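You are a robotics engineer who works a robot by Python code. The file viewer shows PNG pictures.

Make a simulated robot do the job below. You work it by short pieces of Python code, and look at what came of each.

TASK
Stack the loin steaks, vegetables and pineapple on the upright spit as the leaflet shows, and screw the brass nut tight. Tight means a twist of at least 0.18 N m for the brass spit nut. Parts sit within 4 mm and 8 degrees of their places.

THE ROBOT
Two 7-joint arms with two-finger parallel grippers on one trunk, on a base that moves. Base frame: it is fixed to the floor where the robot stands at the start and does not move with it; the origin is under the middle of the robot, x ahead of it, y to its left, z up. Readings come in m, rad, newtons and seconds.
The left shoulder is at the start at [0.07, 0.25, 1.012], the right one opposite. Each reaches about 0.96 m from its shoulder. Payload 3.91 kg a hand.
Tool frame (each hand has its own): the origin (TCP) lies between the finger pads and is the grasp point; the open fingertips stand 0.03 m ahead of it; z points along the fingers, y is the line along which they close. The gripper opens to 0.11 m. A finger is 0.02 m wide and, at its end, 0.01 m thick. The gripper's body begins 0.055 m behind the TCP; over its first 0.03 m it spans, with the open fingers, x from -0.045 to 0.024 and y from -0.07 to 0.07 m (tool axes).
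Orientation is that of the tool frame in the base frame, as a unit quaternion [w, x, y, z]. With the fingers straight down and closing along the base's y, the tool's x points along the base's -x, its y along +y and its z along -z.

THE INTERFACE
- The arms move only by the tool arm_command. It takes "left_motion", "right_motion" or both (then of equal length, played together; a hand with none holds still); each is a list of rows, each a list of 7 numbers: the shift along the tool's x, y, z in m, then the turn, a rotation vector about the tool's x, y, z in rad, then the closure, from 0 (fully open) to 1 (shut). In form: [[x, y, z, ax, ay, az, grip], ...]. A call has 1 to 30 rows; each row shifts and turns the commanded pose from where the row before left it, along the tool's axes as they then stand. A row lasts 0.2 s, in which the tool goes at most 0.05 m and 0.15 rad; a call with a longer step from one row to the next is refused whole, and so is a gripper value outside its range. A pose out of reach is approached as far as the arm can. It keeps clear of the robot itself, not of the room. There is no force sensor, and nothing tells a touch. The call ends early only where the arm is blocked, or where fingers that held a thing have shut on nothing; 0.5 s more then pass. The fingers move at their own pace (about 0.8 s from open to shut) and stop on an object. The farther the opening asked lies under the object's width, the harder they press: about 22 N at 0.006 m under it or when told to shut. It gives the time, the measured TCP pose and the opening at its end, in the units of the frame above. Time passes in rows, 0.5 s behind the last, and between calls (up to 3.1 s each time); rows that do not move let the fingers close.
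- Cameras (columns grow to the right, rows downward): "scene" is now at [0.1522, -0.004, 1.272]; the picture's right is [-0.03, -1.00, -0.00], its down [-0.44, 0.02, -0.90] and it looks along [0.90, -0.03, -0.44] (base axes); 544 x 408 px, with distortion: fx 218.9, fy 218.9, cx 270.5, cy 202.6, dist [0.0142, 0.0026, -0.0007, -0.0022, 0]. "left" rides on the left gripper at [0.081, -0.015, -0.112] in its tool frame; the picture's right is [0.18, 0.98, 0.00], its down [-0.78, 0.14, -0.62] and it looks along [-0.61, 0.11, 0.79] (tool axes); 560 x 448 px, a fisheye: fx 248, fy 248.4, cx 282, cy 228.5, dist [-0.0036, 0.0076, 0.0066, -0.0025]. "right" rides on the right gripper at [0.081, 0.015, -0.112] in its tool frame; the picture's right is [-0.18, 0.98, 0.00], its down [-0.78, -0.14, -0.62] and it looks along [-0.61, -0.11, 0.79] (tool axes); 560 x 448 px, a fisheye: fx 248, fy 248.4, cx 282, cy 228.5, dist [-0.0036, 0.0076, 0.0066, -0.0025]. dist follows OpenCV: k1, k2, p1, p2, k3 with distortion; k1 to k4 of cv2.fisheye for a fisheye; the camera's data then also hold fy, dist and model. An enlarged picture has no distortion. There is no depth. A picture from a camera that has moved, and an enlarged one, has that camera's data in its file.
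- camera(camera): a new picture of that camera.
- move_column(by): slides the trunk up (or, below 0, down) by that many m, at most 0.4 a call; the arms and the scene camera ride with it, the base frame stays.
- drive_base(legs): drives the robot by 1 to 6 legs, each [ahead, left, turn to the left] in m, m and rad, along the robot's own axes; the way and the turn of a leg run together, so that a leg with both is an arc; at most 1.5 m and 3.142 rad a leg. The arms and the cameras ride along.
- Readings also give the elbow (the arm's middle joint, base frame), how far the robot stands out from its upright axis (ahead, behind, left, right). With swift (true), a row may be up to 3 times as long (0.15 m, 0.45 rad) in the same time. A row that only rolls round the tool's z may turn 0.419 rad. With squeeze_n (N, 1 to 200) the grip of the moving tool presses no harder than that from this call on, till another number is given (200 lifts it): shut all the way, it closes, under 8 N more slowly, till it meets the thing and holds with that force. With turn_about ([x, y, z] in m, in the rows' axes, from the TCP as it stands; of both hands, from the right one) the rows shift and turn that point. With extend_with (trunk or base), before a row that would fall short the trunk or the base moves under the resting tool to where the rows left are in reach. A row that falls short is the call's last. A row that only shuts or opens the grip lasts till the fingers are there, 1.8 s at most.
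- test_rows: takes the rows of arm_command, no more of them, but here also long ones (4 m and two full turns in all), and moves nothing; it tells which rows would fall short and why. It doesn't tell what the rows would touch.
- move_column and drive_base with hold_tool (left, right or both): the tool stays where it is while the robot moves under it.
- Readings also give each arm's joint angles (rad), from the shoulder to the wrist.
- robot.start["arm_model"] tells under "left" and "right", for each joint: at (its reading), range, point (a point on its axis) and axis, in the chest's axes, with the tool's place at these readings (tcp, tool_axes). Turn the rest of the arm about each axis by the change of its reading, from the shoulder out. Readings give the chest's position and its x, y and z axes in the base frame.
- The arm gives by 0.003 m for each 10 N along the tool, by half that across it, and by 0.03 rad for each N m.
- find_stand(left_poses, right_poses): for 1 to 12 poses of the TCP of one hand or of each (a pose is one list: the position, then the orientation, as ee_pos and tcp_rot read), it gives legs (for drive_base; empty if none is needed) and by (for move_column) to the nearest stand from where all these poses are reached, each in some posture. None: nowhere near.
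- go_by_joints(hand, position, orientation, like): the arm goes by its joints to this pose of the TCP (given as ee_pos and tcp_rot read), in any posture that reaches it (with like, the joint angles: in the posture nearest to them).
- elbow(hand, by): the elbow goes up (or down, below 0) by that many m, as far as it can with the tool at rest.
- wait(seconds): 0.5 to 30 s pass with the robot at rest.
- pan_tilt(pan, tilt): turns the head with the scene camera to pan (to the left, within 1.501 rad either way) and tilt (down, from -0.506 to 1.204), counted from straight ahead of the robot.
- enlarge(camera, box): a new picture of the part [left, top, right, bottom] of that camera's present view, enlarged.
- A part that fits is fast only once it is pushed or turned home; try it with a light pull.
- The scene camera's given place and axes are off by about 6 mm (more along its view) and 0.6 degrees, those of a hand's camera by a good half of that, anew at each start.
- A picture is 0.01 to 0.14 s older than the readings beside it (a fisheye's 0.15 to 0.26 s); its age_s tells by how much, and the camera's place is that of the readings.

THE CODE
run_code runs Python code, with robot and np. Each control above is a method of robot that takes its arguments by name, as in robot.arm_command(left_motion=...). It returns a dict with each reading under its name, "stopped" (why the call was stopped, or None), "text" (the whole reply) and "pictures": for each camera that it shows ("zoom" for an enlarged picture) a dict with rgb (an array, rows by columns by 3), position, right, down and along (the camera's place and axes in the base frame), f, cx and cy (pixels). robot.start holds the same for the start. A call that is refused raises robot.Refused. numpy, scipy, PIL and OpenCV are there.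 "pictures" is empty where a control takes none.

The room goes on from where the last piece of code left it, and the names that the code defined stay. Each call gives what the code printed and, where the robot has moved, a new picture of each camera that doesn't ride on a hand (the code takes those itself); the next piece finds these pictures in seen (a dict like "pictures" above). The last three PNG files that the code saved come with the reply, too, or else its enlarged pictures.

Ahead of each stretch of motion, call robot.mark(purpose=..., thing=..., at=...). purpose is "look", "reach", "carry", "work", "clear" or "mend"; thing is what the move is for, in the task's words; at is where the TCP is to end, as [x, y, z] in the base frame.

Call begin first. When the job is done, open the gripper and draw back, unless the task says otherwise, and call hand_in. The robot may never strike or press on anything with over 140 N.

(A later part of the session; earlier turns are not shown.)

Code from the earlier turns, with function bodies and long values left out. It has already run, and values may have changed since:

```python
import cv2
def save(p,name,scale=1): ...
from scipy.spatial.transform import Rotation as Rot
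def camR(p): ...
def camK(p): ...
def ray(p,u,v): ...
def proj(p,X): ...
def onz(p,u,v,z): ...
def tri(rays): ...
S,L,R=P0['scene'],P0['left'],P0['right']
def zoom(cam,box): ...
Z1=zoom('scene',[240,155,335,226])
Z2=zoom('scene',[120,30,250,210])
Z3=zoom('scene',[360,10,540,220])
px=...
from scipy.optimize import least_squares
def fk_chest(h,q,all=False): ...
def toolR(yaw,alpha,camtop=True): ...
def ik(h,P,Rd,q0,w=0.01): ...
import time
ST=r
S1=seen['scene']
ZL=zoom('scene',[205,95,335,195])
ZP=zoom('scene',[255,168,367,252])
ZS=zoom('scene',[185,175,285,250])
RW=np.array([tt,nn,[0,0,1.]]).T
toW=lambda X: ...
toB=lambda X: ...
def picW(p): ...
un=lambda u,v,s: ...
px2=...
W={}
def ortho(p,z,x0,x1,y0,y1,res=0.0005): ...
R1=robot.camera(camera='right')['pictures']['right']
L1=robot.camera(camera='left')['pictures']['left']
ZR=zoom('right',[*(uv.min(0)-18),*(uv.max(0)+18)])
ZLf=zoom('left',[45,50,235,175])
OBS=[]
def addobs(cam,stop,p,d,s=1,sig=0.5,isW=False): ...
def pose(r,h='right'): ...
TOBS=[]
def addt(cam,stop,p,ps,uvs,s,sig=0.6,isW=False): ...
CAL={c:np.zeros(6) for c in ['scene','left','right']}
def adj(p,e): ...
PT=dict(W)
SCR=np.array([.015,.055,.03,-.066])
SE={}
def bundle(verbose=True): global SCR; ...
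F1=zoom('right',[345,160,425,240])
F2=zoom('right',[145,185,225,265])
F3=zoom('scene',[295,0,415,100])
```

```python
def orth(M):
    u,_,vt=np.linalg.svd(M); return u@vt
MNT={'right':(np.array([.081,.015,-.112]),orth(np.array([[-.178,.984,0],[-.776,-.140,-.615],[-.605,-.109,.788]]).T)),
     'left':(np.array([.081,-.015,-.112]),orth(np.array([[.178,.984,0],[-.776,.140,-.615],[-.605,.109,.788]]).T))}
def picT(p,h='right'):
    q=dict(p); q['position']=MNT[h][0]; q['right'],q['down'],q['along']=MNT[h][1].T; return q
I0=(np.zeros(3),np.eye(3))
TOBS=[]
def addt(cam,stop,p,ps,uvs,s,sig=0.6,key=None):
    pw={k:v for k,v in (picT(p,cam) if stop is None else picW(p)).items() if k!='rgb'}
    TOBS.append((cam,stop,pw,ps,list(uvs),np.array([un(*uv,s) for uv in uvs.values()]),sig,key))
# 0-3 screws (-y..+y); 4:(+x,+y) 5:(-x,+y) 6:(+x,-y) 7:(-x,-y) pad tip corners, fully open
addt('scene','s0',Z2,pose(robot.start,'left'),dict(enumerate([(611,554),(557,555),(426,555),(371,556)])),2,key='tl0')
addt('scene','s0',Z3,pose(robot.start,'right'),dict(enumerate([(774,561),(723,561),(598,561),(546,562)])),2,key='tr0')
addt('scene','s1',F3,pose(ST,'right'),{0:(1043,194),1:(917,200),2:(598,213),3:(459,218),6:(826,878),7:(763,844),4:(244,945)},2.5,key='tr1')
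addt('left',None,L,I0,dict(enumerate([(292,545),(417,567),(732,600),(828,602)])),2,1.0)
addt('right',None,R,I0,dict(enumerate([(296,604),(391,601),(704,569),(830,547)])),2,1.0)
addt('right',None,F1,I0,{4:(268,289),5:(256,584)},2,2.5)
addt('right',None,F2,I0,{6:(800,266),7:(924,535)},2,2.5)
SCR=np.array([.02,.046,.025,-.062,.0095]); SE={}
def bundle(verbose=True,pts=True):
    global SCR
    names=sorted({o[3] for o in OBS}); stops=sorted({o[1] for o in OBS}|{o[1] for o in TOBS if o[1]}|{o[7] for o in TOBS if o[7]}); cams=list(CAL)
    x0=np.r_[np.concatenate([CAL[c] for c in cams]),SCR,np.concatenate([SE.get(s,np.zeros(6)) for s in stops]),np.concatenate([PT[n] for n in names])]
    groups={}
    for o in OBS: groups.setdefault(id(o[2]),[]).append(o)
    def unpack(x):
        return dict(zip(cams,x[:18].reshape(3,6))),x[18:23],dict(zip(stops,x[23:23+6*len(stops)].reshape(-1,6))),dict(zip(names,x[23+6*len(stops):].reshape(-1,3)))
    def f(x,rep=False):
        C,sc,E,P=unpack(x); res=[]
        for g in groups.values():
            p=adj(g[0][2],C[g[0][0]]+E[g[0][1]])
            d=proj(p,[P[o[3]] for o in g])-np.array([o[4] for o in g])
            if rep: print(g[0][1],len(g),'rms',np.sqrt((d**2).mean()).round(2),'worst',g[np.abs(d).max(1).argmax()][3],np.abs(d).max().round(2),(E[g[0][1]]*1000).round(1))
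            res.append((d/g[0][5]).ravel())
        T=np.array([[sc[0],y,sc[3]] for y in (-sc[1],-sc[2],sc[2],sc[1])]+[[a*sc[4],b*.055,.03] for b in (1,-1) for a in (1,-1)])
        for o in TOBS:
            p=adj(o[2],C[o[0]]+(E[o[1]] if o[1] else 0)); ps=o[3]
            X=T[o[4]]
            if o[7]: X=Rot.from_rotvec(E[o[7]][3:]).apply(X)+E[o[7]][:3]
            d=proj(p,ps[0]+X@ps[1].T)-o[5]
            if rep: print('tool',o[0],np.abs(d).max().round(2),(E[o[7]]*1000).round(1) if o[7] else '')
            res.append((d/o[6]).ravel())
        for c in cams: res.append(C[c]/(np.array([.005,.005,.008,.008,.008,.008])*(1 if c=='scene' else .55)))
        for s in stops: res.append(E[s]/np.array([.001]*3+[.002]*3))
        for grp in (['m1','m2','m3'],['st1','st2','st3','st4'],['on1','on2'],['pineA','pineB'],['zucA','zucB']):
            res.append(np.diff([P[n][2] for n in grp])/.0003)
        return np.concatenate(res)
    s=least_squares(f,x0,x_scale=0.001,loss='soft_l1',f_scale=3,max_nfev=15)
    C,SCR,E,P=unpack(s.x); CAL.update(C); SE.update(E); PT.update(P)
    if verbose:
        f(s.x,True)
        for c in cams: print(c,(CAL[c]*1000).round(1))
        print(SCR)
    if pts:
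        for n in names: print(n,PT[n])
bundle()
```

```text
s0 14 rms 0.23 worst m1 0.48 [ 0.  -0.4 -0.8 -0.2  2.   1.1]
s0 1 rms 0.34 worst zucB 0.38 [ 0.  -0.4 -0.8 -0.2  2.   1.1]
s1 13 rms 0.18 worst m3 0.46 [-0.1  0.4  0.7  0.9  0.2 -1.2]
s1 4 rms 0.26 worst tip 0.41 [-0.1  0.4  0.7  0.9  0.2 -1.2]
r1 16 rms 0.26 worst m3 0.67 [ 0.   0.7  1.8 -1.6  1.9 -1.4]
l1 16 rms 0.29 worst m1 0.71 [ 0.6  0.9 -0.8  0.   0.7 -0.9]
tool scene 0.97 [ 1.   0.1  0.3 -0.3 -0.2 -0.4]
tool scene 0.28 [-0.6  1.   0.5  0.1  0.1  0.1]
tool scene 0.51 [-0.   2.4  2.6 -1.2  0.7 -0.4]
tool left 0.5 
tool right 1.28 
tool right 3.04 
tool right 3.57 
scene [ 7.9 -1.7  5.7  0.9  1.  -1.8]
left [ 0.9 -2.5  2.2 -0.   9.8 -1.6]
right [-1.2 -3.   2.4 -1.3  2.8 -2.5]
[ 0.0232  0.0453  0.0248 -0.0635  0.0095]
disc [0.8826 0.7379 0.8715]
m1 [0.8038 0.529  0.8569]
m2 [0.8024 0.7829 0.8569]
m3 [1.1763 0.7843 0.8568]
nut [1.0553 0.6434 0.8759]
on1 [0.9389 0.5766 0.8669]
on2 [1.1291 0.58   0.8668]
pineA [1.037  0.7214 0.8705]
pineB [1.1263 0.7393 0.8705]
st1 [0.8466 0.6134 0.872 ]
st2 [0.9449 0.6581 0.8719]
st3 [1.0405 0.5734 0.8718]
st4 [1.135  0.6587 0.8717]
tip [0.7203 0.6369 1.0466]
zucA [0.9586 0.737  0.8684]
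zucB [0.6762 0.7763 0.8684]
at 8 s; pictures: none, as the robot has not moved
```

```python
def cal(p,cam,stop=None): return adj(picW(p),CAL[cam]+(SE[stop] if stop else 0))
zr=cal(ZR,'right','r1'); zs=cal(ZS,'scene','s1'); zp=cal(ZP,'scene','s1'); z1=cal(Z1,'scene','s0')
def fitcirc(obs,x0):
    def f(x): return [np.linalg.norm(onz(p,*un(u,v,s),x[2])[:2]-x[:2])-x[3] for p,u,v,s in obs]
    s=least_squares(f,x0); return s.x,np.abs(s.fun).max()
print('rim outer',fitcirc([(zs,301,720,2.5),(zs,660,425,2.5),(zs,984,650,2.5),(zs,620,960,2.5),(zr,821,660,2.5),(zr,950,798,2.5),(zr,1190,555,2.5),(zr,1050,419,2.5),(z1,462,560,2),(z1,240,467,2),(z1,250,667,2)],[.72,.637,.88,.08]))
print('hub',fitcirc([(zs,562,690,2.5),(zs,640,745,2.5),(zs,731,672,2.5),(z1,182,563,2),(z1,294,563,2),(z1,238,588,2),(zr,953,635,2.5),(zr,1008,578,2.5)],[.72,.637,.88,.02]))
YAW={}
tiles=[]
for k in ['st1','st2','st3','st4']:
    c=PT[k]; im=ortho(zr,c[2],c[0]-.046,c[0]+.046,c[1]-.046,c[1]+.046,0.0002)[:459,:459]
    a=im.astype(int); m=((a[...,0]-a[...,1])>8).astype(np.uint8); m=cv2.morphologyEx(m,cv2.MORPH_OPEN,np.ones((7,7)))
    cs=max(cv2.findContours(m,cv2.RETR_EXTERNAL,cv2.CHAIN_APPROX_NONE)[0],key=cv2.contourArea)
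    if k=='st4': cs=cs[cs[:,0,0]<400]; cs=cs[(cs[:,0,1]>70)&(cs[:,0,1]<390)]
    e=cv2.fitEllipse(cs); YAW[k]=90-e[2]; print(k,np.array(e[0])*.2-46,np.array(e[1])*.2,YAW[k])
    im=im.copy(); cv2.ellipse(im,e,(0,0,255),1); tiles.append(im)
save(np.vstack([np.hstack(tiles[:2]),np.hstack(tiles[2:])]),'a.png')
def TR(psi,alpha): return toolR(np.radians(90+psi),np.radians(alpha))
def chestW(r): return toW(r['chest position']),RW.T@np.array(r['chest axes']).T
def ik_el(h,P,Rd,q0,elz,r=None):
    cp,cR=chestW(r or ST); Pc=cR.T@(P-cp); Rc=cR.T@Rd
    def f(q):
        p,r_,pts=fk_chest(h,q,True)
        return np.r_[(p-Pc)*10,Rot.from_matrix(r_@Rc.T).as_rotvec()*2,(pts[3][2]-elz)*3]
    s=least_squares(f,q0,max_nfev=40); return s.x,np.linalg.norm(s.fun),cp+cR@fk_chest(h,s.x,True)[2][3]
for nm,P,psi,al in [('pineA',[1.037,.706,.886],10,48),('top',[.72,.622,1.09],0,48),('bot',[.72,.622,.905],0,48),('top30',[.72,.622,1.09],30,48),('bot30',[.72,.622,.905],30,48),('top38',[.72,.622,1.09],0,38),('st1',[.86,.61,.886],76,40),('on2',[1.13,.565,.886],0,40),('zucB',[.676,.776,.886],10,10),('nut',[.72,.637,1.08],0,0)]:
    for elz in [0,-.1,-.2]:
        q,e,el=ik_el('right',np.array(P),TR(psi,al),np.array([1.4,.6,-1.7,1.9,.4,-1.1,-1.3]),elz); print(nm,elz,q.round(2),round(e,3),el.round(2))
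```

```text
rim outer (array([0.7195, 0.6369, 0.878 , 0.0801]), np.float64(0.0008360807163350359))
hub (array([0.7199, 0.6367, 0.8763, 0.0198]), np.float64(0.000679968226251746))
st1 [1.1886 1.207 ] [54.9364 80.7187] 75.36040306091309
st2 [-0.2339  2.4346] [56.5068 80.3852] -9.564605712890625
st3 [-0.6216  1.5316] [53.764  81.1308] 14.538681030273438
st4 [-2.2555  2.3203] [55.6534 81.6456] 7.284934997558594
pineA 0 [ 1.62  1.06 -2.17  1.78  0.44 -0.49 -1.76] 0.0 [1.26 0.32 1.21]
pineA -0.1 [ 1.    1.12 -1.36  1.78  0.63 -0.65 -2.27] 0.0 [1.27 0.28 1.11]
pineA -0.2 [ 0.51  0.96 -0.68  1.78  0.67 -0.84 -2.63] 0.0 [1.24 0.24 1.01]
top 0 [ 1.56  0.49 -1.54  2.1   0.74 -1.61 -1.56] 0.0 [1.09 0.47 1.21]
top -0.1 [ 1.27  0.44 -1.24  2.1   0.57 -1.78 -1.79] 0.0 [1.07 0.47 1.11]
top -0.2 [ 0.99  0.3  -0.94  2.1   0.32 -1.92 -2.09] 0.0 [1.02 0.44 1.01]
bot 0 [ 1.59  0.36 -2.1   1.98  0.49 -1.32 -1.14] 0.0 [1.05 0.49 1.21]
bot -0.1 [ 1.3   0.47 -1.77  1.98  0.37 -1.45 -1.43] 0.0 [1.08 0.46 1.11]
bot -0.2 [ 0.98  0.47 -1.41  1.98  0.21 -1.54 -1.73] 0.0 [1.08 0.42 1.01]
top30 0 [ 1.56  0.68 -1.54  2.13  0.86 -1.12 -2.05] 0.0 [1.16 0.44 1.21]
top30 -0.1 [ 1.24  0.62 -1.18  2.13  0.79 -1.33 -2.26] 0.0 [1.14 0.43 1.11]
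top30 -0.2 [ 0.95  0.46 -0.83  2.13  0.67 -1.55 -2.49] 0.0 [1.09 0.42 1.01]
bot30 0 [ 1.59  0.55 -2.11  2.01  0.35 -0.83 -1.54] 0.0 [1.11 0.46 1.21]
bot30 -0.1 [ 1.27  0.65 -1.72  2.01  0.41 -0.95 -1.91] 0.0 [1.15 0.43 1.11]
bot30 -0.2 [ 0.91  0.63 -1.3   2.01  0.41 -1.07 -2.25] 0.0 [1.14 0.38 1.01]
top38 0 [ 1.56  0.48 -1.48  2.03  0.94 -1.62 -1.64] 0.0 [1.09 0.48 1.21]
top38 -0.1 [ 1.27  0.42 -1.16  2.03  0.75 -1.83 -1.84] 0.0 [1.06 0.47 1.11]
top38 -0.2 [ 1.    0.25 -0.85  2.03  0.46 -2.03 -2.13] 0.0 [1.   0.45 1.01]
st1 0 [ 1.6   0.91 -2.1   1.82 -1.12  0.49 -0.83] 0.0 [1.23 0.37 1.21]
st1 -0.1 [ 1.13  0.98 -1.47  1.82  1.69 -0.78 -3.82] 0.0 [1.24 0.33 1.11]
st1 -0.2 [ 0.69  0.86 -0.87  1.82  1.47 -1.09 -3.82] 0.0 [1.21 0.29 1.01]
on2 0 [ 1.76  1.45 -2.31  2.06  0.58 -0.63 -1.97] 0.0 [1.31 0.18 1.21]
on2 -0.1 [-3.18  1.81  2.82  2.06  0.7  -0.82 -2.35] 0.0 [1.31 0.13 1.11]
on2 -0.2 [ 2.98  2.1  -3.15  2.06  0.72 -1.03 -2.64] 0.0 [1.27 0.1  1.01]
zucB 0 [ 1.59  0.09 -2.04  1.04  1.7  -1.05 -2.37] 0.0 [0.94 0.51 1.21]
zucB -0.1 [ 1.31  0.14 -1.47  1.04  1.2  -1.36 -2.41] 0.0 [0.96 0.5  1.11]
zucB -0.2 [ 1.01  0.01 -0.84  1.04  0.61 -1.64 -2.62] 0.0 [0.91 0.46 1.01]
nut 0 [ 1.56  0.39 -1.4   1.6   1.56 -1.74 -1.93] 0.0 [1.05 0.49 1.21]
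nut -0.1 [ 1.28  0.29 -1.01  1.6   1.27 -2.04 -1.98] 0.0 [1.02 0.49 1.11]
nut -0.2 [ 1.    0.01 -0.55  1.6   0.7  -2.39 -2.27] 0.0 [0.91 0.46 1.01]
at 8 s; pictures: a.png
```

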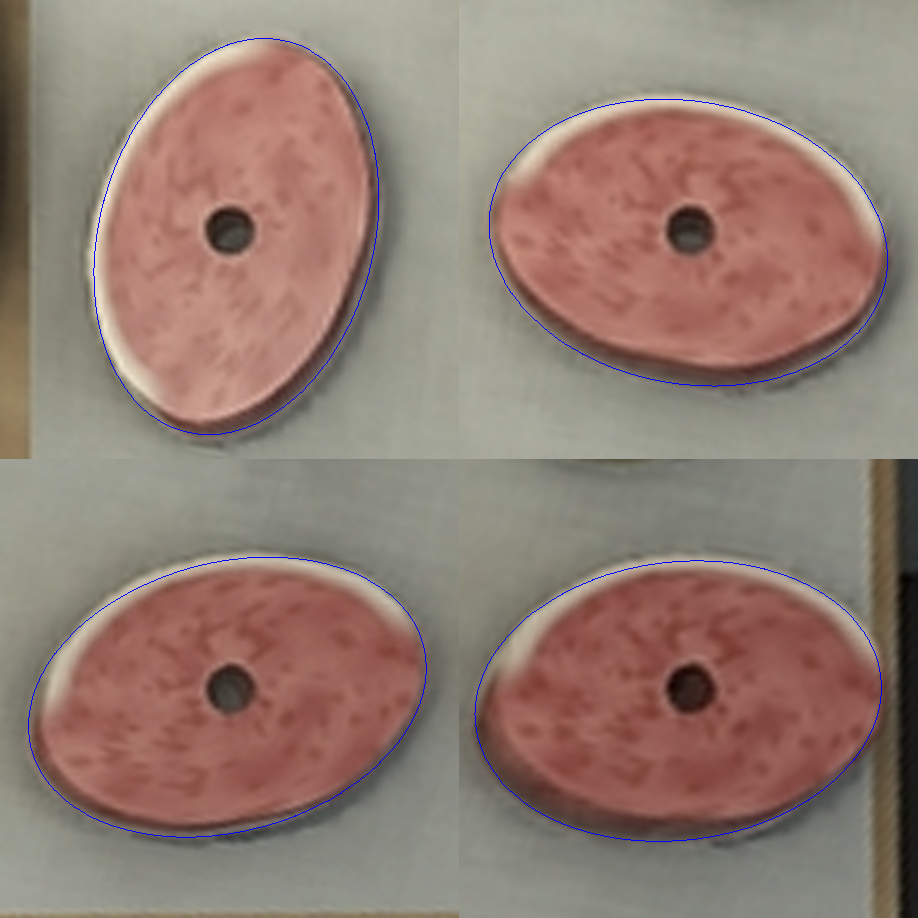

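```python
ZT=0.8565
def quatB(Rw):
    q=Rot.from_matrix(RW@Rw).as_quat(); return [float(q[3]),float(q[0]),float(q[1]),float(q[2])]
def grasp_tcp(c,psi,alpha,clear=0.0025,back=0.001):
    Rd=TR(psi,alpha); low=Rd@np.array([-.01,0,.03]); f=np.array([-np.sin(np.radians(psi)),np.cos(np.radians(psi)),0])
    return np.array([c[0],c[1],ZT+clear])-low+f*back,Rd
Pg,Rg=grasp_tcp(PT['pineA'],0,47)
Ppre=Pg+np.array([0,-.03,.09])
q1,e,el=ik_el('right',Ppre,Rg,np.array([1.4,.6,-1.7,1.9,.4,-1.1,-1.3]),-.06);print(Pg,q1,e,el)
q0=np.array(ST['right_joint angles']);cp,cR=chestW(ST)
for s in np.linspace(0,1,11):
    p,r_,pts=fk_chest('right',q0+(q1-q0)*s,True);print(round(s,1),cp+cR@p,cR@r_[:,2],cp+cR@pts[3])
```

```text
[1.037  0.7073 0.8868] [ 1.168   1.1928 -1.3752  1.9868  0.6699 -0.947  -2.0878] 5.05427947240687e-12 [1.2841 0.2655 1.1492]
0.0 [0.9458 0.5417 1.3296] [ 0.     0.002 -1.   ] [1.2124 0.3449 1.3531]
0.1 [0.8919 0.5472 1.2988] [-0.3399 -0.0669 -0.9381] [1.2211 0.3485 1.3265]
0.2 [0.8448 0.5515 1.2896] [-0.6422 -0.1188 -0.7573] [1.2295 0.349  1.3004]
0.3 [0.8127 0.5646 1.2958] [-0.8638 -0.101  -0.4937] [1.2375 0.3465 1.2753]
0.4 [0.8009 0.5922 1.3055] [-0.9772  0.0157 -0.212 ] [1.2453 0.3412 1.2513]
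0.5 [0.8108 0.6331 1.3047] [-0.9742  0.2255  0.0124] [1.2526 0.3333 1.229 ]
0.6 [0.8403 0.6797 1.282 ] [-0.866   0.4864  0.1165] [1.2597 0.3231 1.2084]
0.7 [0.8844 0.7192 1.2317] [-0.6792  0.7308  0.0688] [1.2663 0.3109 1.19  ]
0.8 [0.9364 0.7379 1.1564] [-0.4492  0.8854 -0.1196] [1.2726 0.297  1.1739]
0.9 [0.9892 0.7253 1.0663] [-0.2127  0.8931 -0.3964] [1.2786 0.2817 1.1603]
1.0 [1.037  0.6773 0.9768] [-0.      0.7314 -0.682 ] [1.2841 0.2655 1.1492]
at 8 s; pictures: none, as the robot has not moved
```

```python
robot.mark(purpose='reach',thing='first pineapple slice',at=toB(Pg).tolist())
r=robot.go_by_joints(hand='right',position=toB(Ppre).tolist(),orientation=quatB(Rg),like=q1.tolist())
print(r['text']);ST=r
P_,R_=pose(r);print(P_-Ppre,Rot.from_matrix(R_@Rg.T).as_rotvec())
R2=robot.camera(camera='right')['pictures']['right'];save(R2,'a.png',2)
```

```text
clock: 13.1
left_ee_pos: [0.8048, 0.1143, 1.3169]
left_tcp_rot: [-0.001, -0.409, 0.912, 0.001]
left_grip_width: 0.1101
left_joint angles: [1.943, 0.515, -1.323, 1.484, 1.885, -2.014, 1.084]
left_elbow: [0.4754, 0.1706, 1.3458]
right_ee_pos: [1.2261, -0.1825, 0.9769]
right_tcp_rot: [-0.165, 0.836, 0.377, 0.363]
right_grip_width: 0.1102
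right_joint angles: [1.15, 1.194, -1.349, 1.997, 0.668, -0.956, -2.093]
right_elbow: [1.1352, -0.6576, 1.144]
trunk travel left (down, up): [-0.646, 0.294]
robot x, y, heading: [0.5285, -0.4177, 0.843]
stands out: [0.667, 0.29, 0.51, 0.693]
chest position: [0.5317, -0.4105, 1.21]
chest axes: [[0.6652, 0.7467, -0.0037], [-0.7467, 0.6652, 0.0009], [0.0031, 0.0022, 1.0]]
head pan, tilt: [-0.298, 0.801]
[0.001  0.0004 0.0001] [-0.      0.0022  0.0036]
at 13 s; pictures: scene, a.png
```

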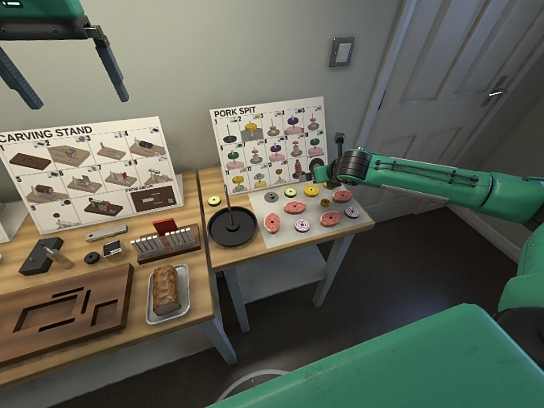

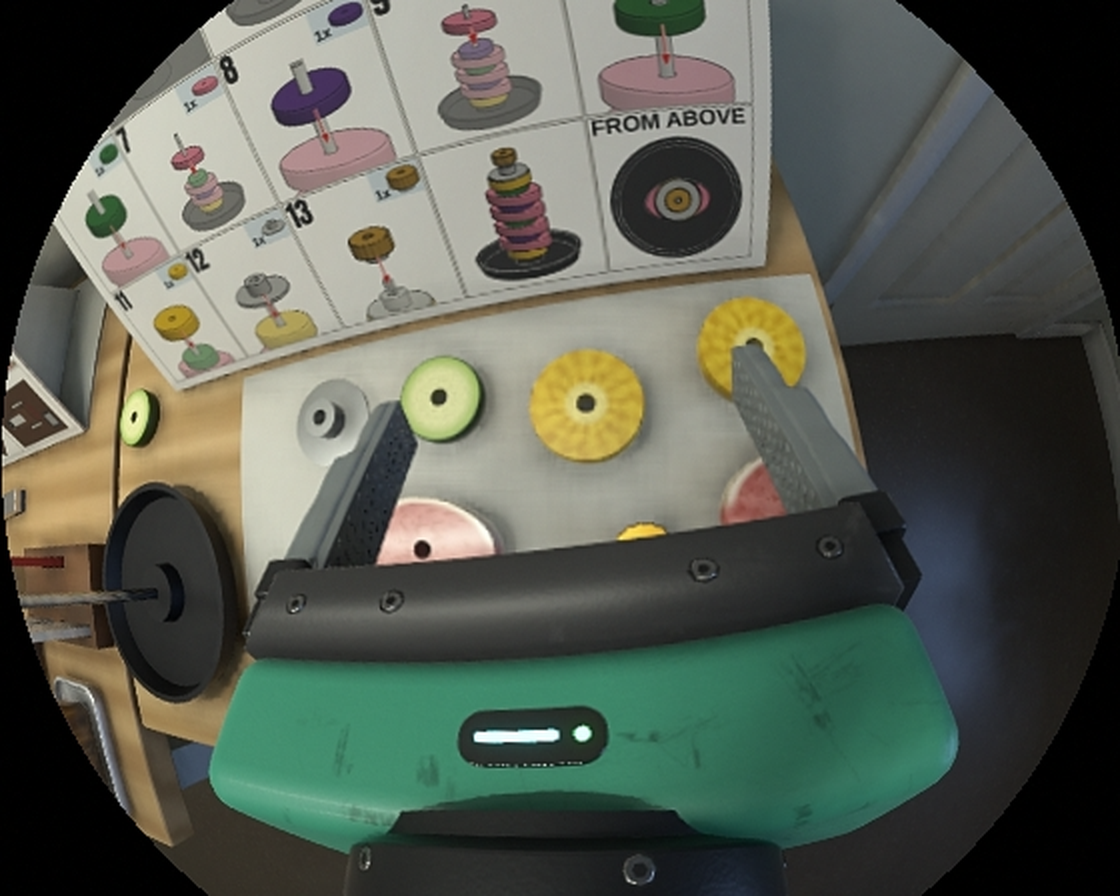

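```python
from scipy import ndimage as ndi
EX,EY,EZ=np.eye(3)
def patch(p,c,ax,ay,half,res):
    n=int(round(half/res)); g=np.arange(-n,n+1)*res
    G=c+g[None,:,None]*ax-g[:,None,None]*ay
    uv=proj(p,G.reshape(-1,3)).reshape(2*n+1,2*n+1,2).astype(np.float32)
    H_,W_=p['rgb'].shape[:2]
    ok=(uv[...,0].min()>=0)&(uv[...,1].min()>=0)&(uv[...,0].max()<W_)&(uv[...,1].max()<H_)&(((c-p['position'])@p['along'])>0)
    return cv2.remap(p['rgb'],uv[...,0],uv[...,1],cv2.INTER_CUBIC),ok
def ring(p,c,rad,search=0.004,ax=EX,ay=EY,sign=1,band=0.0009,show=False):
    res=max(rad/50,0.00008); half=rad+search+band+3*res
    im,ok=patch(p,c,ax,ay,half,res)
    g=ndi.gaussian_filter(im.astype(float).mean(2),1.2); n=g.shape[0]//2
    gy,gx=np.gradient(g); a=np.linspace(0,2*np.pi,72,endpoint=False); ca,sa=np.cos(a),np.sin(a)
    m=int(search/res); oy,ox=np.mgrid[-m:m+1,-m:m+1]; R_=rad/res
    iy=np.round(n+oy[...,None]+R_*sa).astype(int); ix=np.round(n+ox[...,None]+R_*ca).astype(int)
    v=sign*(gx[iy,ix]*ca+gy[iy,ix]*sa); sc=(np.sign(v)*np.sqrt(np.abs(v))).mean(2)
    k=np.unravel_index(sc.argmax(),sc.shape); x=np.array([n+ox[k],n+oy[k],R_],float)
    for it in range(2):
        b=band/res/(it+1); rr=x[2]+np.arange(-b,b,.25)
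        X=x[0]+rr[None]*ca[:,None];Y=x[1]+rr[None]*sa[:,None]
        d=sign*(ndi.map_coordinates(gx,[Y,X],order=1)*ca[:,None]+ndi.map_coordinates(gy,[Y,X],order=1)*sa[:,None])
        j=d.argmax(1); ex=X[np.arange(72),j];ey=Y[np.arange(72),j]
        s=least_squares(lambda x:np.hypot(ex-x[0],ey-x[1])-x[2],x,loss='cauchy',f_scale=.7); x=s.x
    C=c+(x[0]-n)*res*ax-(x[1]-n)*res*ay
    im=im.copy(); cv2.circle(im,(int(round(x[0]*16)),int(round(x[1]*16))),int(round(x[2]*16)),(0,255,255),1,cv2.LINE_AA,4)
    return dict(C=C,uv=proj(p,C)[0],r=x[2]*res,inl=float((np.abs(s.fun)*res<0.00025).mean()),score=sc.max(),ok=ok,im=im)
r2=cal(R2,'right')
zl=cal(ZL,'scene','s1')
A_=tri([ray(zl,*un(1160,732,2.5)),ray(zr,*un(290,1089,2.5))]);B_=tri([ray(zl,*un(884,882,2.5)),ray(zr,*un(494,998,2.5))]);C_=tri([ray(zl,*un(654,692,2.5)),ray(zr,*un(656,1119,2.5))]);D_=tri([ray(zl,*un(442,732,2.5)),ray(zr,*un(816,1094,2.5))]);E_=tri([ray(zl,*un(618,448,2.5)),ray(zr,*un(680,1289,2.5))])
print(A_,B_,C_,D_,E_,sep='\n')
Q=np.array([x[0] for x in (A_,B_,C_,D_,E_)]); LC=Q.mean(0); LN=np.linalg.svd(Q-LC)[2][2]; LN*=np.sign(LN[2]); print(LN,(Q-LC)@LN)
for k in ['pineA','zucA','disc','st2','zucB']:
    o=ring(r2,PT[k],.0049); print(k,(o['C']-PT[k])*1000,o['r'],o['inl'],o['score'])
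for k in ['pineA','zucA','disc','st2','on1','nut']:
    o=ring(zp,PT[k],.0047); print(k,(o['C']-PT[k])*1000,o['r'],o['inl'],o['score'])
```

```text
(array([1.0992, 0.8144, 0.8983]), [0.00011529518557348148, 0.00011529518557319545])
(array([0.9777, 0.7944, 0.8672]), [0.000251137121170628, 0.00025113712117043595])
(array([0.8988, 0.8398, 0.9415]), [0.0003881258423741723, 0.00038812584237413536])
(array([0.8167, 0.834 , 0.9459]), [0.0006574308218013498, 0.0006574308218014496])
(array([0.901 , 0.8964, 1.0113]), [0.0013043871569023262, 0.0013043871569022485])
[ 0.0451 -0.7966  0.6028] [ 0.0035 -0.0048  0.0002  0.0038 -0.0027]
pineA [ 0.0826 -2.3103  0.    ] 0.004773920692672917 0.7361111111111112 2.7597416278919766
zucA [ 0.2663 -1.0147  0.    ] 0.004677027165430935 0.8611111111111112 2.9252454740137845
disc [-0.5638 -0.9081  0.    ] 0.004551058311996196 0.9027777777777778 2.510991221978226
st2 [-0.5443 -2.4179  0.    ] 0.0048496284982690275 0.7222222222222222 3.207463543339558
zucB [-0.4675 -0.767   0.    ] 0.004587922409422794 0.6944444444444444 2.4515949799121555
pineA [-0.2762 -0.3859  0.    ] 0.0048758193558096335 0.9722222222222222 3.56876450442886
zucA [-0.0317 -0.1066  0.    ] 0.004899928105797123 1.0 3.7002422993234947
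disc [-0.0478 -0.2461  0.    ] 0.004705551588039013 0.9861111111111112 3.0446899655321276
st2 [-0.0364 -0.3613  0.    ] 0.004892721420815933 0.9861111111111112 3.0883717005428903
on1 [-0.093  -0.1716  0.    ] 0.004773146765927364 0.9722222222222222 3.8373517400402477
nut [ 0.0217 -0.161   0.    ] 0.004241518173028546 0.9305555555555556 1.722993049220458
at 13 s; pictures: none, as the robot has not moved
```

```python
def hp(im,s=1,b=8):
    g=im.astype(np.float32).mean(2); return cv2.GaussianBlur(g,(0,0),s)-cv2.GaussianBlur(g,(0,0),b)
best=[]
for n0 in np.arange(.775,.80,.002):
    for an in np.arange(48,66,1.):
        ay=np.array([0,np.cos(np.radians(an)),np.sin(np.radians(an))]); c=np.array([1.0,n0,ZT])+ay*.09
        a=hp(patch(zl,c,EX,ay,.075,.001)[0],1.5);b=hp(patch(zr,c,EX,ay,.075,.001)[0],1.5)
        best.append((np.corrcoef(a.ravel(),b.ravel())[0,1],n0,an))
best.sort(reverse=True);print(best[:4])
_,n0,an=best[0]; LAY=np.array([0,np.cos(np.radians(an)),np.sin(np.radians(an))]); LC=np.array([.945,n0,ZT])+LAY*.15
ZR2a=zoom('right',[170,20,420,260]);ZR2b=zoom('right',[90,90,240,240])
ims=[patch(p,LC,EX,LAY,.22,.0006)[0][110:640] for p in (zl,zr,cal(ZR2a,'right'),cal(ZR2b,'right'))]
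save(np.vstack([np.hstack(ims[:2]),np.hstack(ims[2:])]),'a.png')
```

```text
[(np.float64(0.9929519322566905), np.float64(0.789), np.float64(60.0)), (np.float64(0.9891897492900086), np.float64(0.787), np.float64(59.0)), (np.float64(0.9889280256405709), np.float64(0.791), np.float64(61.0)), (np.float64(0.9810704013362219), np.float64(0.789), np.float64(61.0))]
at 13 s; pictures: a.png
```

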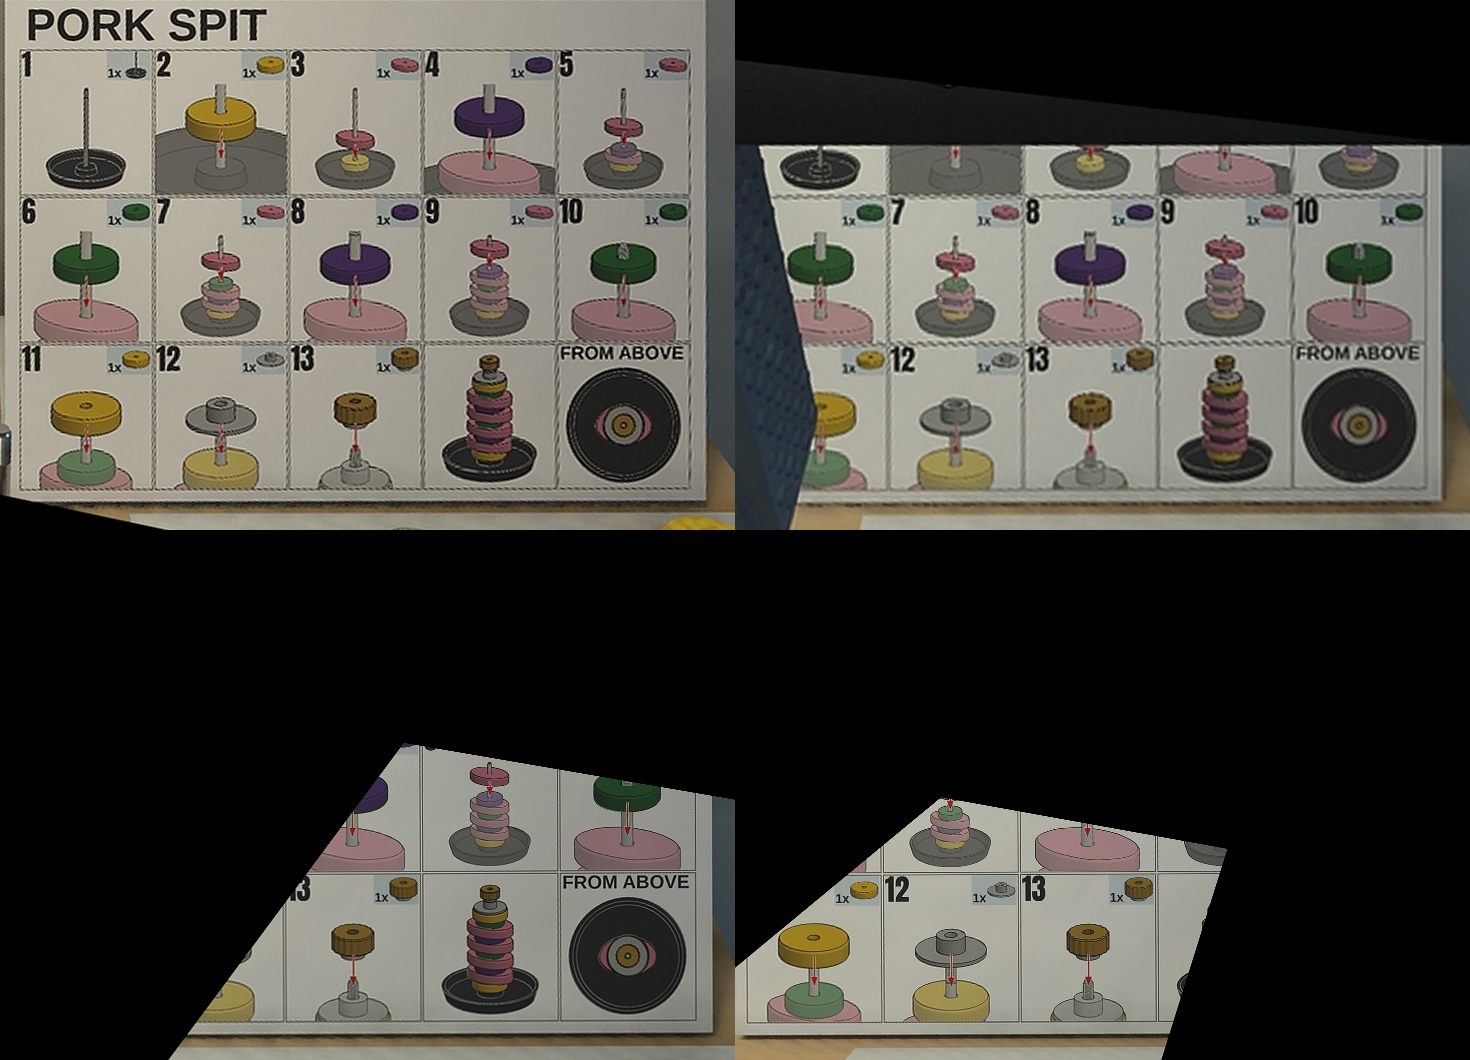

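```python
TMP={}
def lpt(u,v): return LC+EX*(u-367)*.0006-LAY*(v+110-367)*.0006
for i in range(5):
    for j in range(3):
        for nm,(u,v) in {'a':(20+134*i+(10 if i==0 else 0),66+146*j),'b':(86+134*i,128+146*j+(30 if (i,j)==(0,0) else 0))}.items():
            k=f'L{i}{j}{nm}'; PT[k]=lpt(u,v); TMP[k]=(hp(patch(zl,PT[k],EX,LAY,.022,.0004)[0],1.6,10)[20:-20,20:-20],EX,LAY)
def match(p,k,search=.006):
    T,ax,ay=TMP[k]; m=int(round(search/.0004))
    if not patch(p,PT[k],ax,ay,.017,.017)[1]: return None
    im=hp(patch(p,PT[k],ax,ay,.022+m*.0004,.0004)[0],1.6,10)[20:-20,20:-20]
    s=cv2.matchTemplate(im,T,cv2.TM_CCOEFF_NORMED); y,x=np.unravel_index(s.argmax(),s.shape)
    if s.max()<.88 or min(x,y)==0 or max(x,y)==s.shape[0]-1: return None
    dx=.5*(s[y,x-1]-s[y,x+1])/(s[y,x-1]-2*s[y,x]+s[y,x+1]);dy=.5*(s[y-1,x]-s[y+1,x])/(s[y-1,x]-2*s[y,x]+s[y+1,x])
    return proj(p,PT[k]+ax*(x+dx-m)*.0004-ay*(y+dy-m)*.0004)[0]
ONTABLE=['pineA','pineB','zucA','zucB','disc','nut','st1','st2','st3','st4','on1','on2']
def detect(pc):
    d={}
    for k in TMP:
        uv=match(pc,k)
        if uv is not None: d[k]=uv
    for k in ONTABLE:
        if not patch(pc,PT[k],EX,EY,.008,.008)[1]: continue
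        rad=.0042 if k=='nut' else .0048
        o=ring(pc,PT[k],rad)
        if o['inl']>.72 and abs(o['r']-rad)<.0004 and o['score']>1.2: d[k]=o['uv']
    return d
OBS=[o for o in OBS if o[3] in ('m1','m2','m3','tip')]
ZR2c=zoom('right',[140,150,340,300])
for cam,stop,p,sg in [('scene','s0',Z1,.4),('scene','s0',Z2,.4),('scene','s1',ZP,.4),('scene','s1',ZS,.4),('scene','s1',ZL,.3),('right','r1',ZR,.3),('left','l1',ZLf,.4),('left','l1',L1,.3),('right','r2',R2,.3),('right','r2',ZR2a,.4),('right','r2',ZR2b,.5),('right','r2',ZR2c,.4)]:
    d=detect(cal(p,cam,stop if stop in SE else None)); addobs(cam,stop,p,d,1,sg)
t0=time.time();bundle(pts=False);print(time.time()-t0)
for k in ONTABLE+['m1','m2','m3','tip']: print(k,PT[k])
```

```text
s0 3 rms 0.44 worst tip 0.7 [ 0.4 -0.3 -0.8 -0.5  0.9  0.5]
s1 2 rms 0.27 worst m3 0.33 [-0.3  0.3  0.8  0.8  0.6 -0.7]
s1 3 rms 0.33 worst tip 0.61 [-0.3  0.3  0.8  0.8  0.6 -0.7]
r1 4 rms 0.38 worst m3 0.57 [ 0.5  0.7  1.  -1.8  2.3 -1.9]
l1 4 rms 0.36 worst m2 0.69 [ 0.3  0.7 -0.4 -0.1  0.8 -0.8]
s0 11 rms 0.14 worst st3 0.31 [ 0.4 -0.3 -0.8 -0.5  0.9  0.5]
s0 12 rms 0.1 worst L12b 0.21 [ 0.4 -0.3 -0.8 -0.5  0.9  0.5]
s1 12 rms 0.11 worst st3 0.25 [-0.3  0.3  0.8  0.8  0.6 -0.7]
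s1 4 rms 0.11 worst L02b 0.26 [-0.3  0.3  0.8  0.8  0.6 -0.7]
s1 33 rms 0.05 worst pineB 0.2 [-0.3  0.3  0.8  0.8  0.6 -0.7]
r1 29 rms 0.07 worst L32b 0.18 [ 0.5  0.7  1.  -1.8  2.3 -1.9]
r2 19 rms 0.25 worst pineA 0.59 [ 0.1 -1.9  3.2  0.4 -0.9 -0. ]
r2 10 rms 0.14 worst pineB 0.32 [ 0.1 -1.9  3.2  0.4 -0.9 -0. ]
r2 7 rms 0.2 worst L02b 0.34 [ 0.1 -1.9  3.2  0.4 -0.9 -0. ]
r2 4 rms 0.25 worst pineA 0.36 [ 0.1 -1.9  3.2  0.4 -0.9 -0. ]
tool scene 0.97 [ 1.2  0.5  0.2 -0.1 -0.3 -0.4]
tool scene 0.27 [-0.6  0.9  0.1  0.1  0.1  0.2]
tool scene 0.55 [ 0.4  2.9  1.8 -0.5  1.2 -0.2]
tool left 0.53 
tool right 1.14 
tool right 1.8 
tool right 3.24 
scene [ 6.9 -1.9  5.1  1.   2.9 -2.1]
left [ 1.  -2.5  2.3  0.2  8.6 -1.6]
right [-0.8 -3.   2.6 -1.3 -0.  -2. ]
[ 0.0231  0.0454  0.0249 -0.0634  0.0095]
1.5319437980651855
pineA [1.0374 0.7205 0.871 ]
pineB [1.1271 0.7386 0.8709]
zucA [0.9597 0.7374 0.8678]
zucB [0.6767 0.7769 0.8678]
disc [0.8835 0.7385 0.8708]
nut [1.0561 0.6431 0.8761]
st1 [0.8469 0.6132 0.8721]
st2 [0.9455 0.6578 0.8721]
st3 [1.041  0.5731 0.872 ]
st4 [1.1358 0.6583 0.872 ]
on1 [0.9392 0.5764 0.867 ]
on2 [1.1297 0.5795 0.867 ]
m1 [0.8042 0.529  0.8568]
m2 [0.803  0.7831 0.8568]
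m3 [1.1777 0.7843 0.8567]
tip [0.7205 0.637  1.0468]
at 13 s; pictures: 032_zoom.png
```

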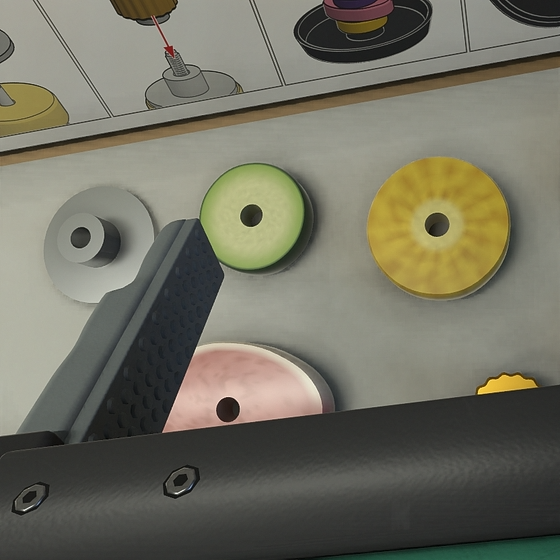

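```python
def tool_from_cam(pc,h='right'):
    m=adj(picT(pc,h),CAL[h]); Rt=camR(pc)@camR(m).T; Rt=orth(Rt)
    return pc['position']-Rt@m['position'],Rt
def dpose(a,b): return np.r_[(a[0]-b[0])*1000,Rot.from_matrix(a[1]@b[1].T).as_rotvec()*1000].round(1)
CMD={'right':(Ppre.copy(),Rg.copy())}
print('reading',dpose(pose(ST),CMD['right']))
print('cam given',dpose(tool_from_cam(cal(R2,'right')),CMD['right']))
print('located',dpose(tool_from_cam(cal(R2,'right','r2')),CMD['right']))
def pnp(obs,focal=False):
    def f(x):
        res=[]
        for p,d,sg in obs:
            q=adj(p,x[:6])
            if focal:
                q['f']=p['f']*(1+x[6]); q['fy']=p.get('fy',p['f'])*(1+x[6])
            if d: res.append(((proj(q,[PT[k] for k in d])-np.array(list(d.values())))/sg).ravel())
        return np.r_[np.concatenate(res),x/0.01]
    s=least_squares(f,np.zeros(7 if focal else 6),x_scale=.001,loss='soft_l1',f_scale=2)
    return s.x,np.sqrt((s.fun**2).mean()),np.sqrt(np.diag(np.linalg.inv(s.jac.T@s.jac)))
for ps in ([R2],[ZR2a,ZR2b,ZR2c]):
    ob=[(cal(p,'right'),detect(cal(p,'right','r2')),.3) for p in ps]
    for fo in (False,True):
        x,e,sd=pnp(ob,fo);print((x*1000).round(1),e,(sd*1000).round(1))
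print(robot.test_rows(right_motion=[[*(Rg.T@(Pg-Ppre)),0,0,0,0.3]])['text'])
```

```text
reading [ 1.   0.4  0.1 -0.   2.2  3.6]
cam given [-1.1 -0.4  0.2 -0.8  2.4  2.1]
located [-1.2  2.  -2.7 -0.3  3.2  2.2]
[ 0.4 -1.7  3.1  0.3 -0.7 -0.6] 0.3258811632977877 [0.4 0.7 0.4 2.8 1.4 1. ]
[ 0.2 -1.9  3.7 -0.5  0.5 -0.6 -2.4] 0.3120012903385905 [0.6 0.8 1.1 3.1 2.6 1.  4.6]
[-0.1 -2.2  3.2 -0.2 -0.7 -0.2] 0.33733226183312826 [0.2 0.4 0.2 1.5 0.8 0.5]
[ 0.  -2.3  2.9 -0.5 -1.  -0.2  1.2] 0.32422768948762026 [0.3 0.4 0.5 1.6 1.  0.5 2.2]
every row is in reach
at 13 s; pictures: scene
```

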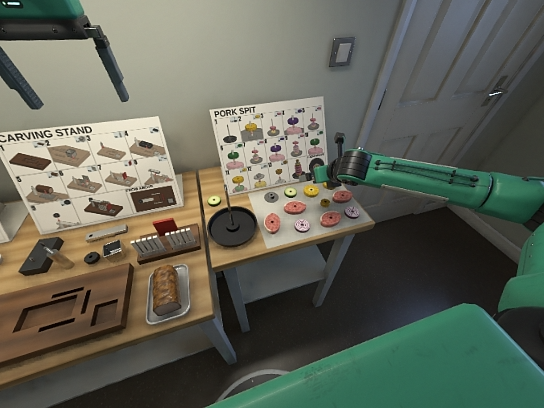

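```python
from scipy.spatial.transform import Slerp
G=lambda w:float(np.clip(1-w/0.11,0,1))
def rows_for(poses,h='right',start=None):
    P0_,R0_=start or CMD[h]; rows=[]
    for P,R_,g in poses:
        rows.append([*map(float,R0_.T@(P-P0_)),*map(float,Rot.from_matrix(R0_.T@R_).as_rotvec()),float(g)]); P0_,R0_=P,R_
    return rows
def line(a,b,n,g,ease=True):
    sl=Slerp([0,1],Rot.from_matrix([a[1],b[1]])); out=[]
    for i in range(1,n+1):
        s=i/n
        if ease: s=.5*s+.5*(.5-.5*np.cos(np.pi*s))
        out.append((a[0]+(b[0]-a[0])*s,sl(min(s,1)).as_matrix(),g))
    return out
def run(poses,h='right',**kw):
    global ST
    r=robot.arm_command(**{h+'_motion':rows_for(poses,h)},**kw); ST=r
    CMD[h]=(poses[-1][0].copy(),poses[-1][1].copy())
    print('t',r['clock'],'stopped',r['stopped'],'w',r[h+'_grip_width'],'read-cmd',dpose(pose(r,h),CMD[h]),'q',r[h+'_joint angles'],'chest z',r['chest position'][2])
    return r
LOG=[]
def locate(boxes=(),h='right',verbose=True):
    ps=[robot.camera(camera=h)['pictures'][h]]+[zoom(h,b) for b in boxes]
    pcs=[cal(p,h) for p in ps]; x=np.zeros(6)
    for it in range(2):
        ob=[(p,detect(adj(p,x)),.2) for p in pcs]; x,e,sd=pnp(ob)
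    out=[adj(p,x) for p in pcs]
    if h=='scene': 
        if verbose: print('scene',[len(o[1]) for o in ob],round(e,2),(x*1000).round(1))
        return None,out,x
    T=tool_from_cam(out[0],h)
    if verbose: print('located',[len(o[1]) for o in ob],round(e,2),'loc-cmd',dpose(T,CMD[h]) if h in CMD else '','sd',(sd*1000).round(1))
    LOG.append((h,ST['clock'],CMD.get(h),pose(ST,h),T,ps,ob))
    return T,out,x
OFF=np.array([-.0012,.002,-.0027])
Pg,Rg=grasp_tcp(PT['pineA'],0,47,clear=.003)
mid=(Pg-OFF+np.array([0,0,.03]),Rg)
run(line(CMD['right'],mid,3,G(.074),False)+line(mid,(Pg-OFF,Rg),3,G(.074)))
T,pcs,x=locate([[170,20,420,200]])
print('tool-goal',dpose(T,(Pg,Rg)))
save(pcs[0],'a.png',2)
save(zoom('left',[50,100,130,165]),'b.png',2)
save(zoom('scene',[285,160,355,215]),'c.png',2)
```

```text
t 14.8 stopped None w 0.0739 read-cmd [-1.4 -0.9 -0.5 -1.4  3.7  2.2] q [1.026, 1.091, -1.382, 1.824, 0.517, -0.826, -2.032] chest z 1.21
located [13, 5] 0.93 loc-cmd [-2.8  2.5 -2.9 -5.3  5.   3.3] sd [0.1 0.2 0.1 1.  0.6 0.3]
tool-goal [-1.6  0.5 -0.2 -5.3  5.   3.3]
at 15 s; pictures: scene, a.png, b.png, c.png
```

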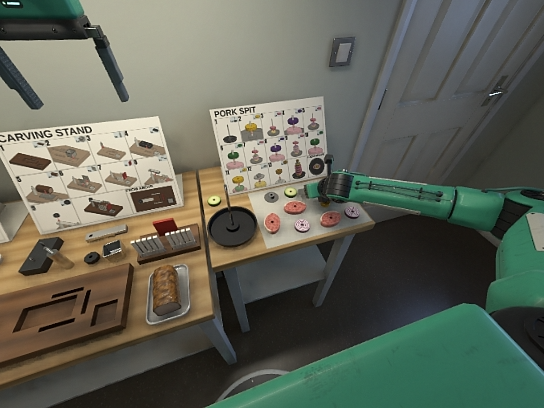

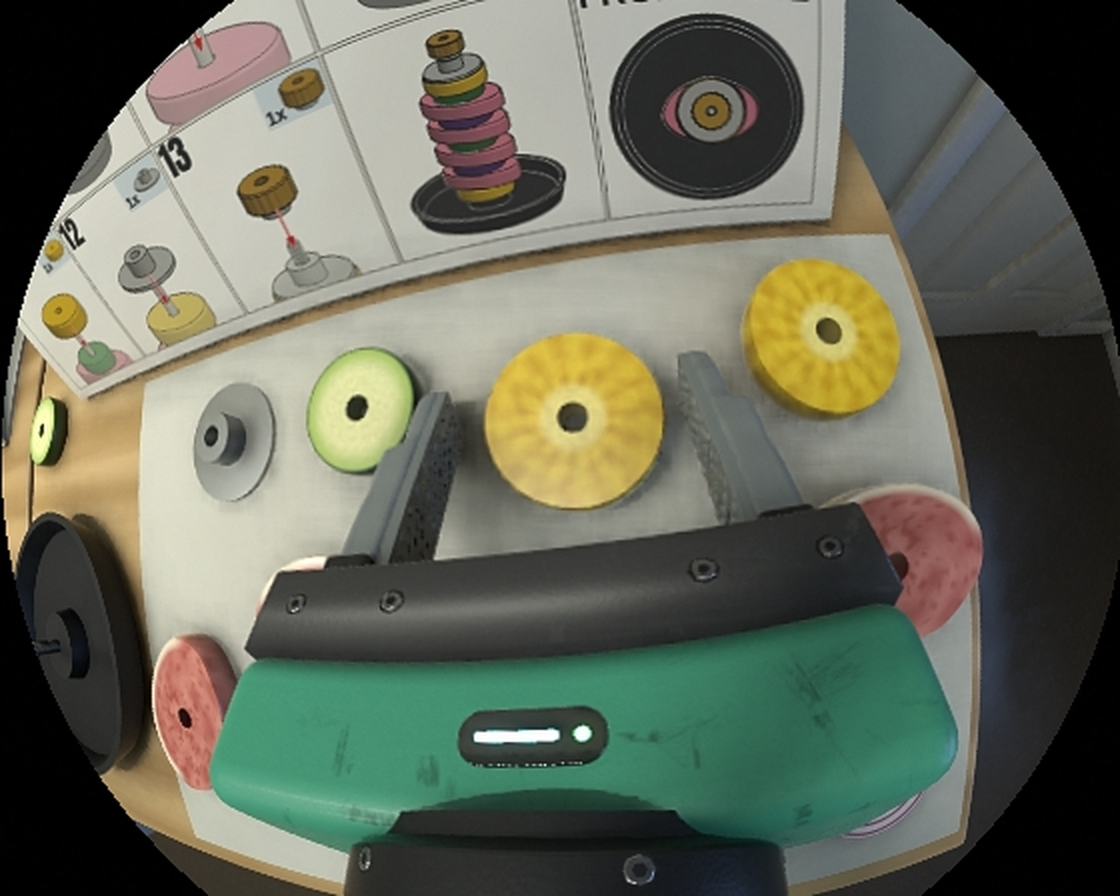

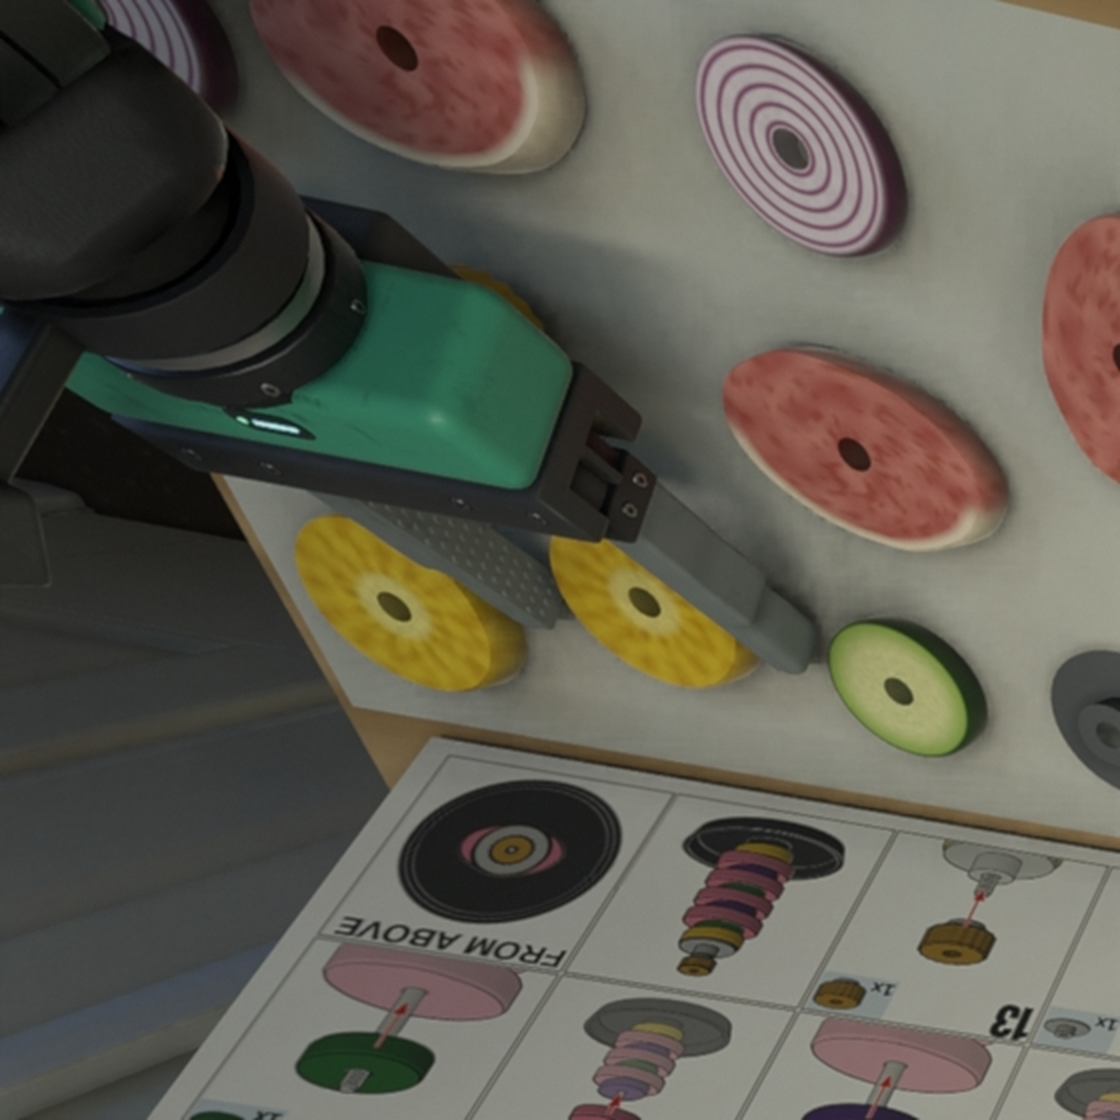

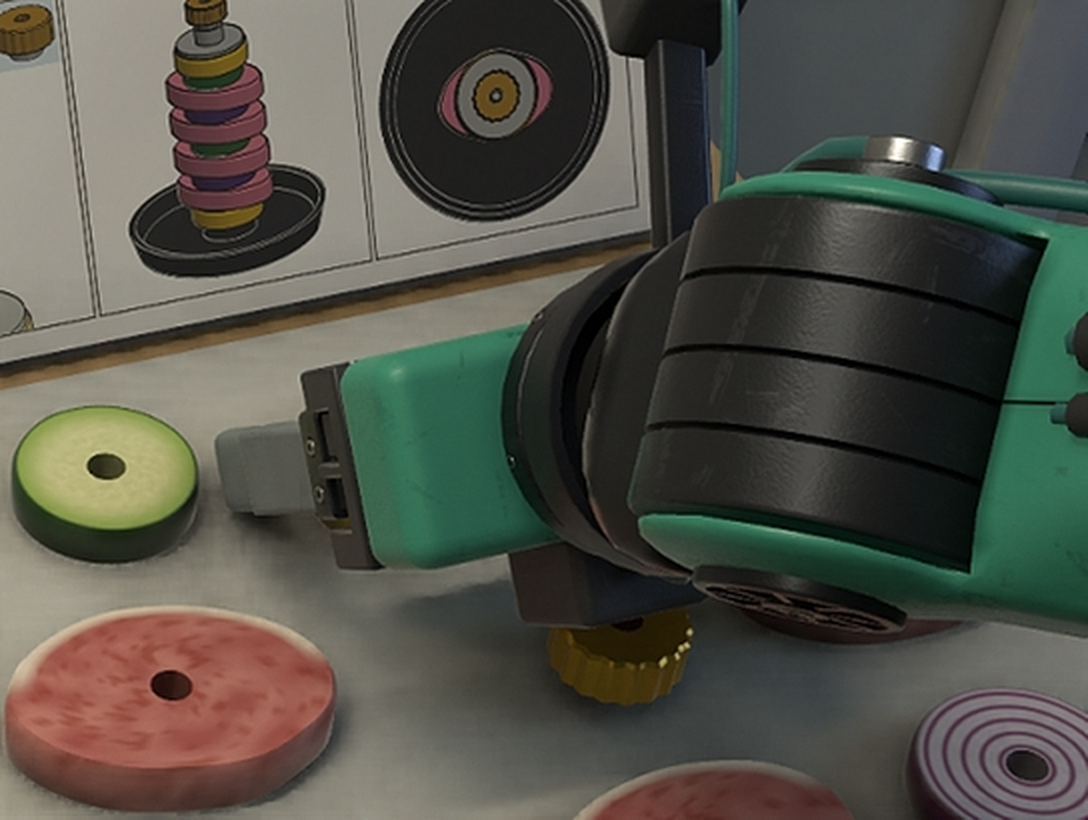

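```python
def keep(name,entry=None):
    h,_,_,_,_,ps,ob=entry or LOG[-1]
    for p,o in zip(ps,ob):
        if o[1]: addobs(h,name,p,o[1],1,.3 if p.get('model') else .4)
keep('r3');bundle(False,False)
print(PT['pineA'],PT['tip'],PT['m2'],CAL['right']*1000)
P_,R_=CMD['right']; P_=P_+np.array([.0015,0,0])
run([(P_,R_,G(.066)),(P_,R_,1.0)],squeeze_n=10)
ONTABLE.remove('pineA')
HB=[245,170,325,250]
def inhand(k,rad=.0049,boxes=([170,20,420,200],)):
    T,pcs,x=locate(boxes)
    z=adj(cal(zoom('right',HB),'right'),x)
    o=ring(z,PT[k],rad); hole=T[1].T@(o['C']-T[0])
    print('moved',(o['C']-PT[k])*1000,'r',o['r'],o['inl'],'hole in tool',hole)
    return T,pcs,z,o,hole
T,pcs,z,o,HOLE=inhand('pineA'); UPT=T[1].T@EZ
save(z,'a.png',2);save(o['im'],'b.png',2)
```

```text
[1.038  0.7193 0.872 ] [0.7211 0.6365 1.0473] [0.8041 0.7824 0.8576] [-0.6207 -3.1304  2.6003 -2.1532 -1.0675 -1.7686]
t 16.5 stopped None w 0.0553 read-cmd [-2.7  1.2  0.7 -3.6  0.6  0. ] q [1.03, 1.093, -1.382, 1.822, 0.518, -0.826, -2.035] chest z 1.21
located [11, 4] 0.61 loc-cmd [-1.9  1.6 -0.8 -1.9 -0.8  2.1] sd [0.2 0.2 0.1 1.1 0.7 0.4]
moved [-0.0581  0.0824  0.    ] r 0.004852728423750423 1.0 hole in tool [-0.0034 -0.0002  0.0216]
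at 17 s; pictures: scene, a.png, b.png
```

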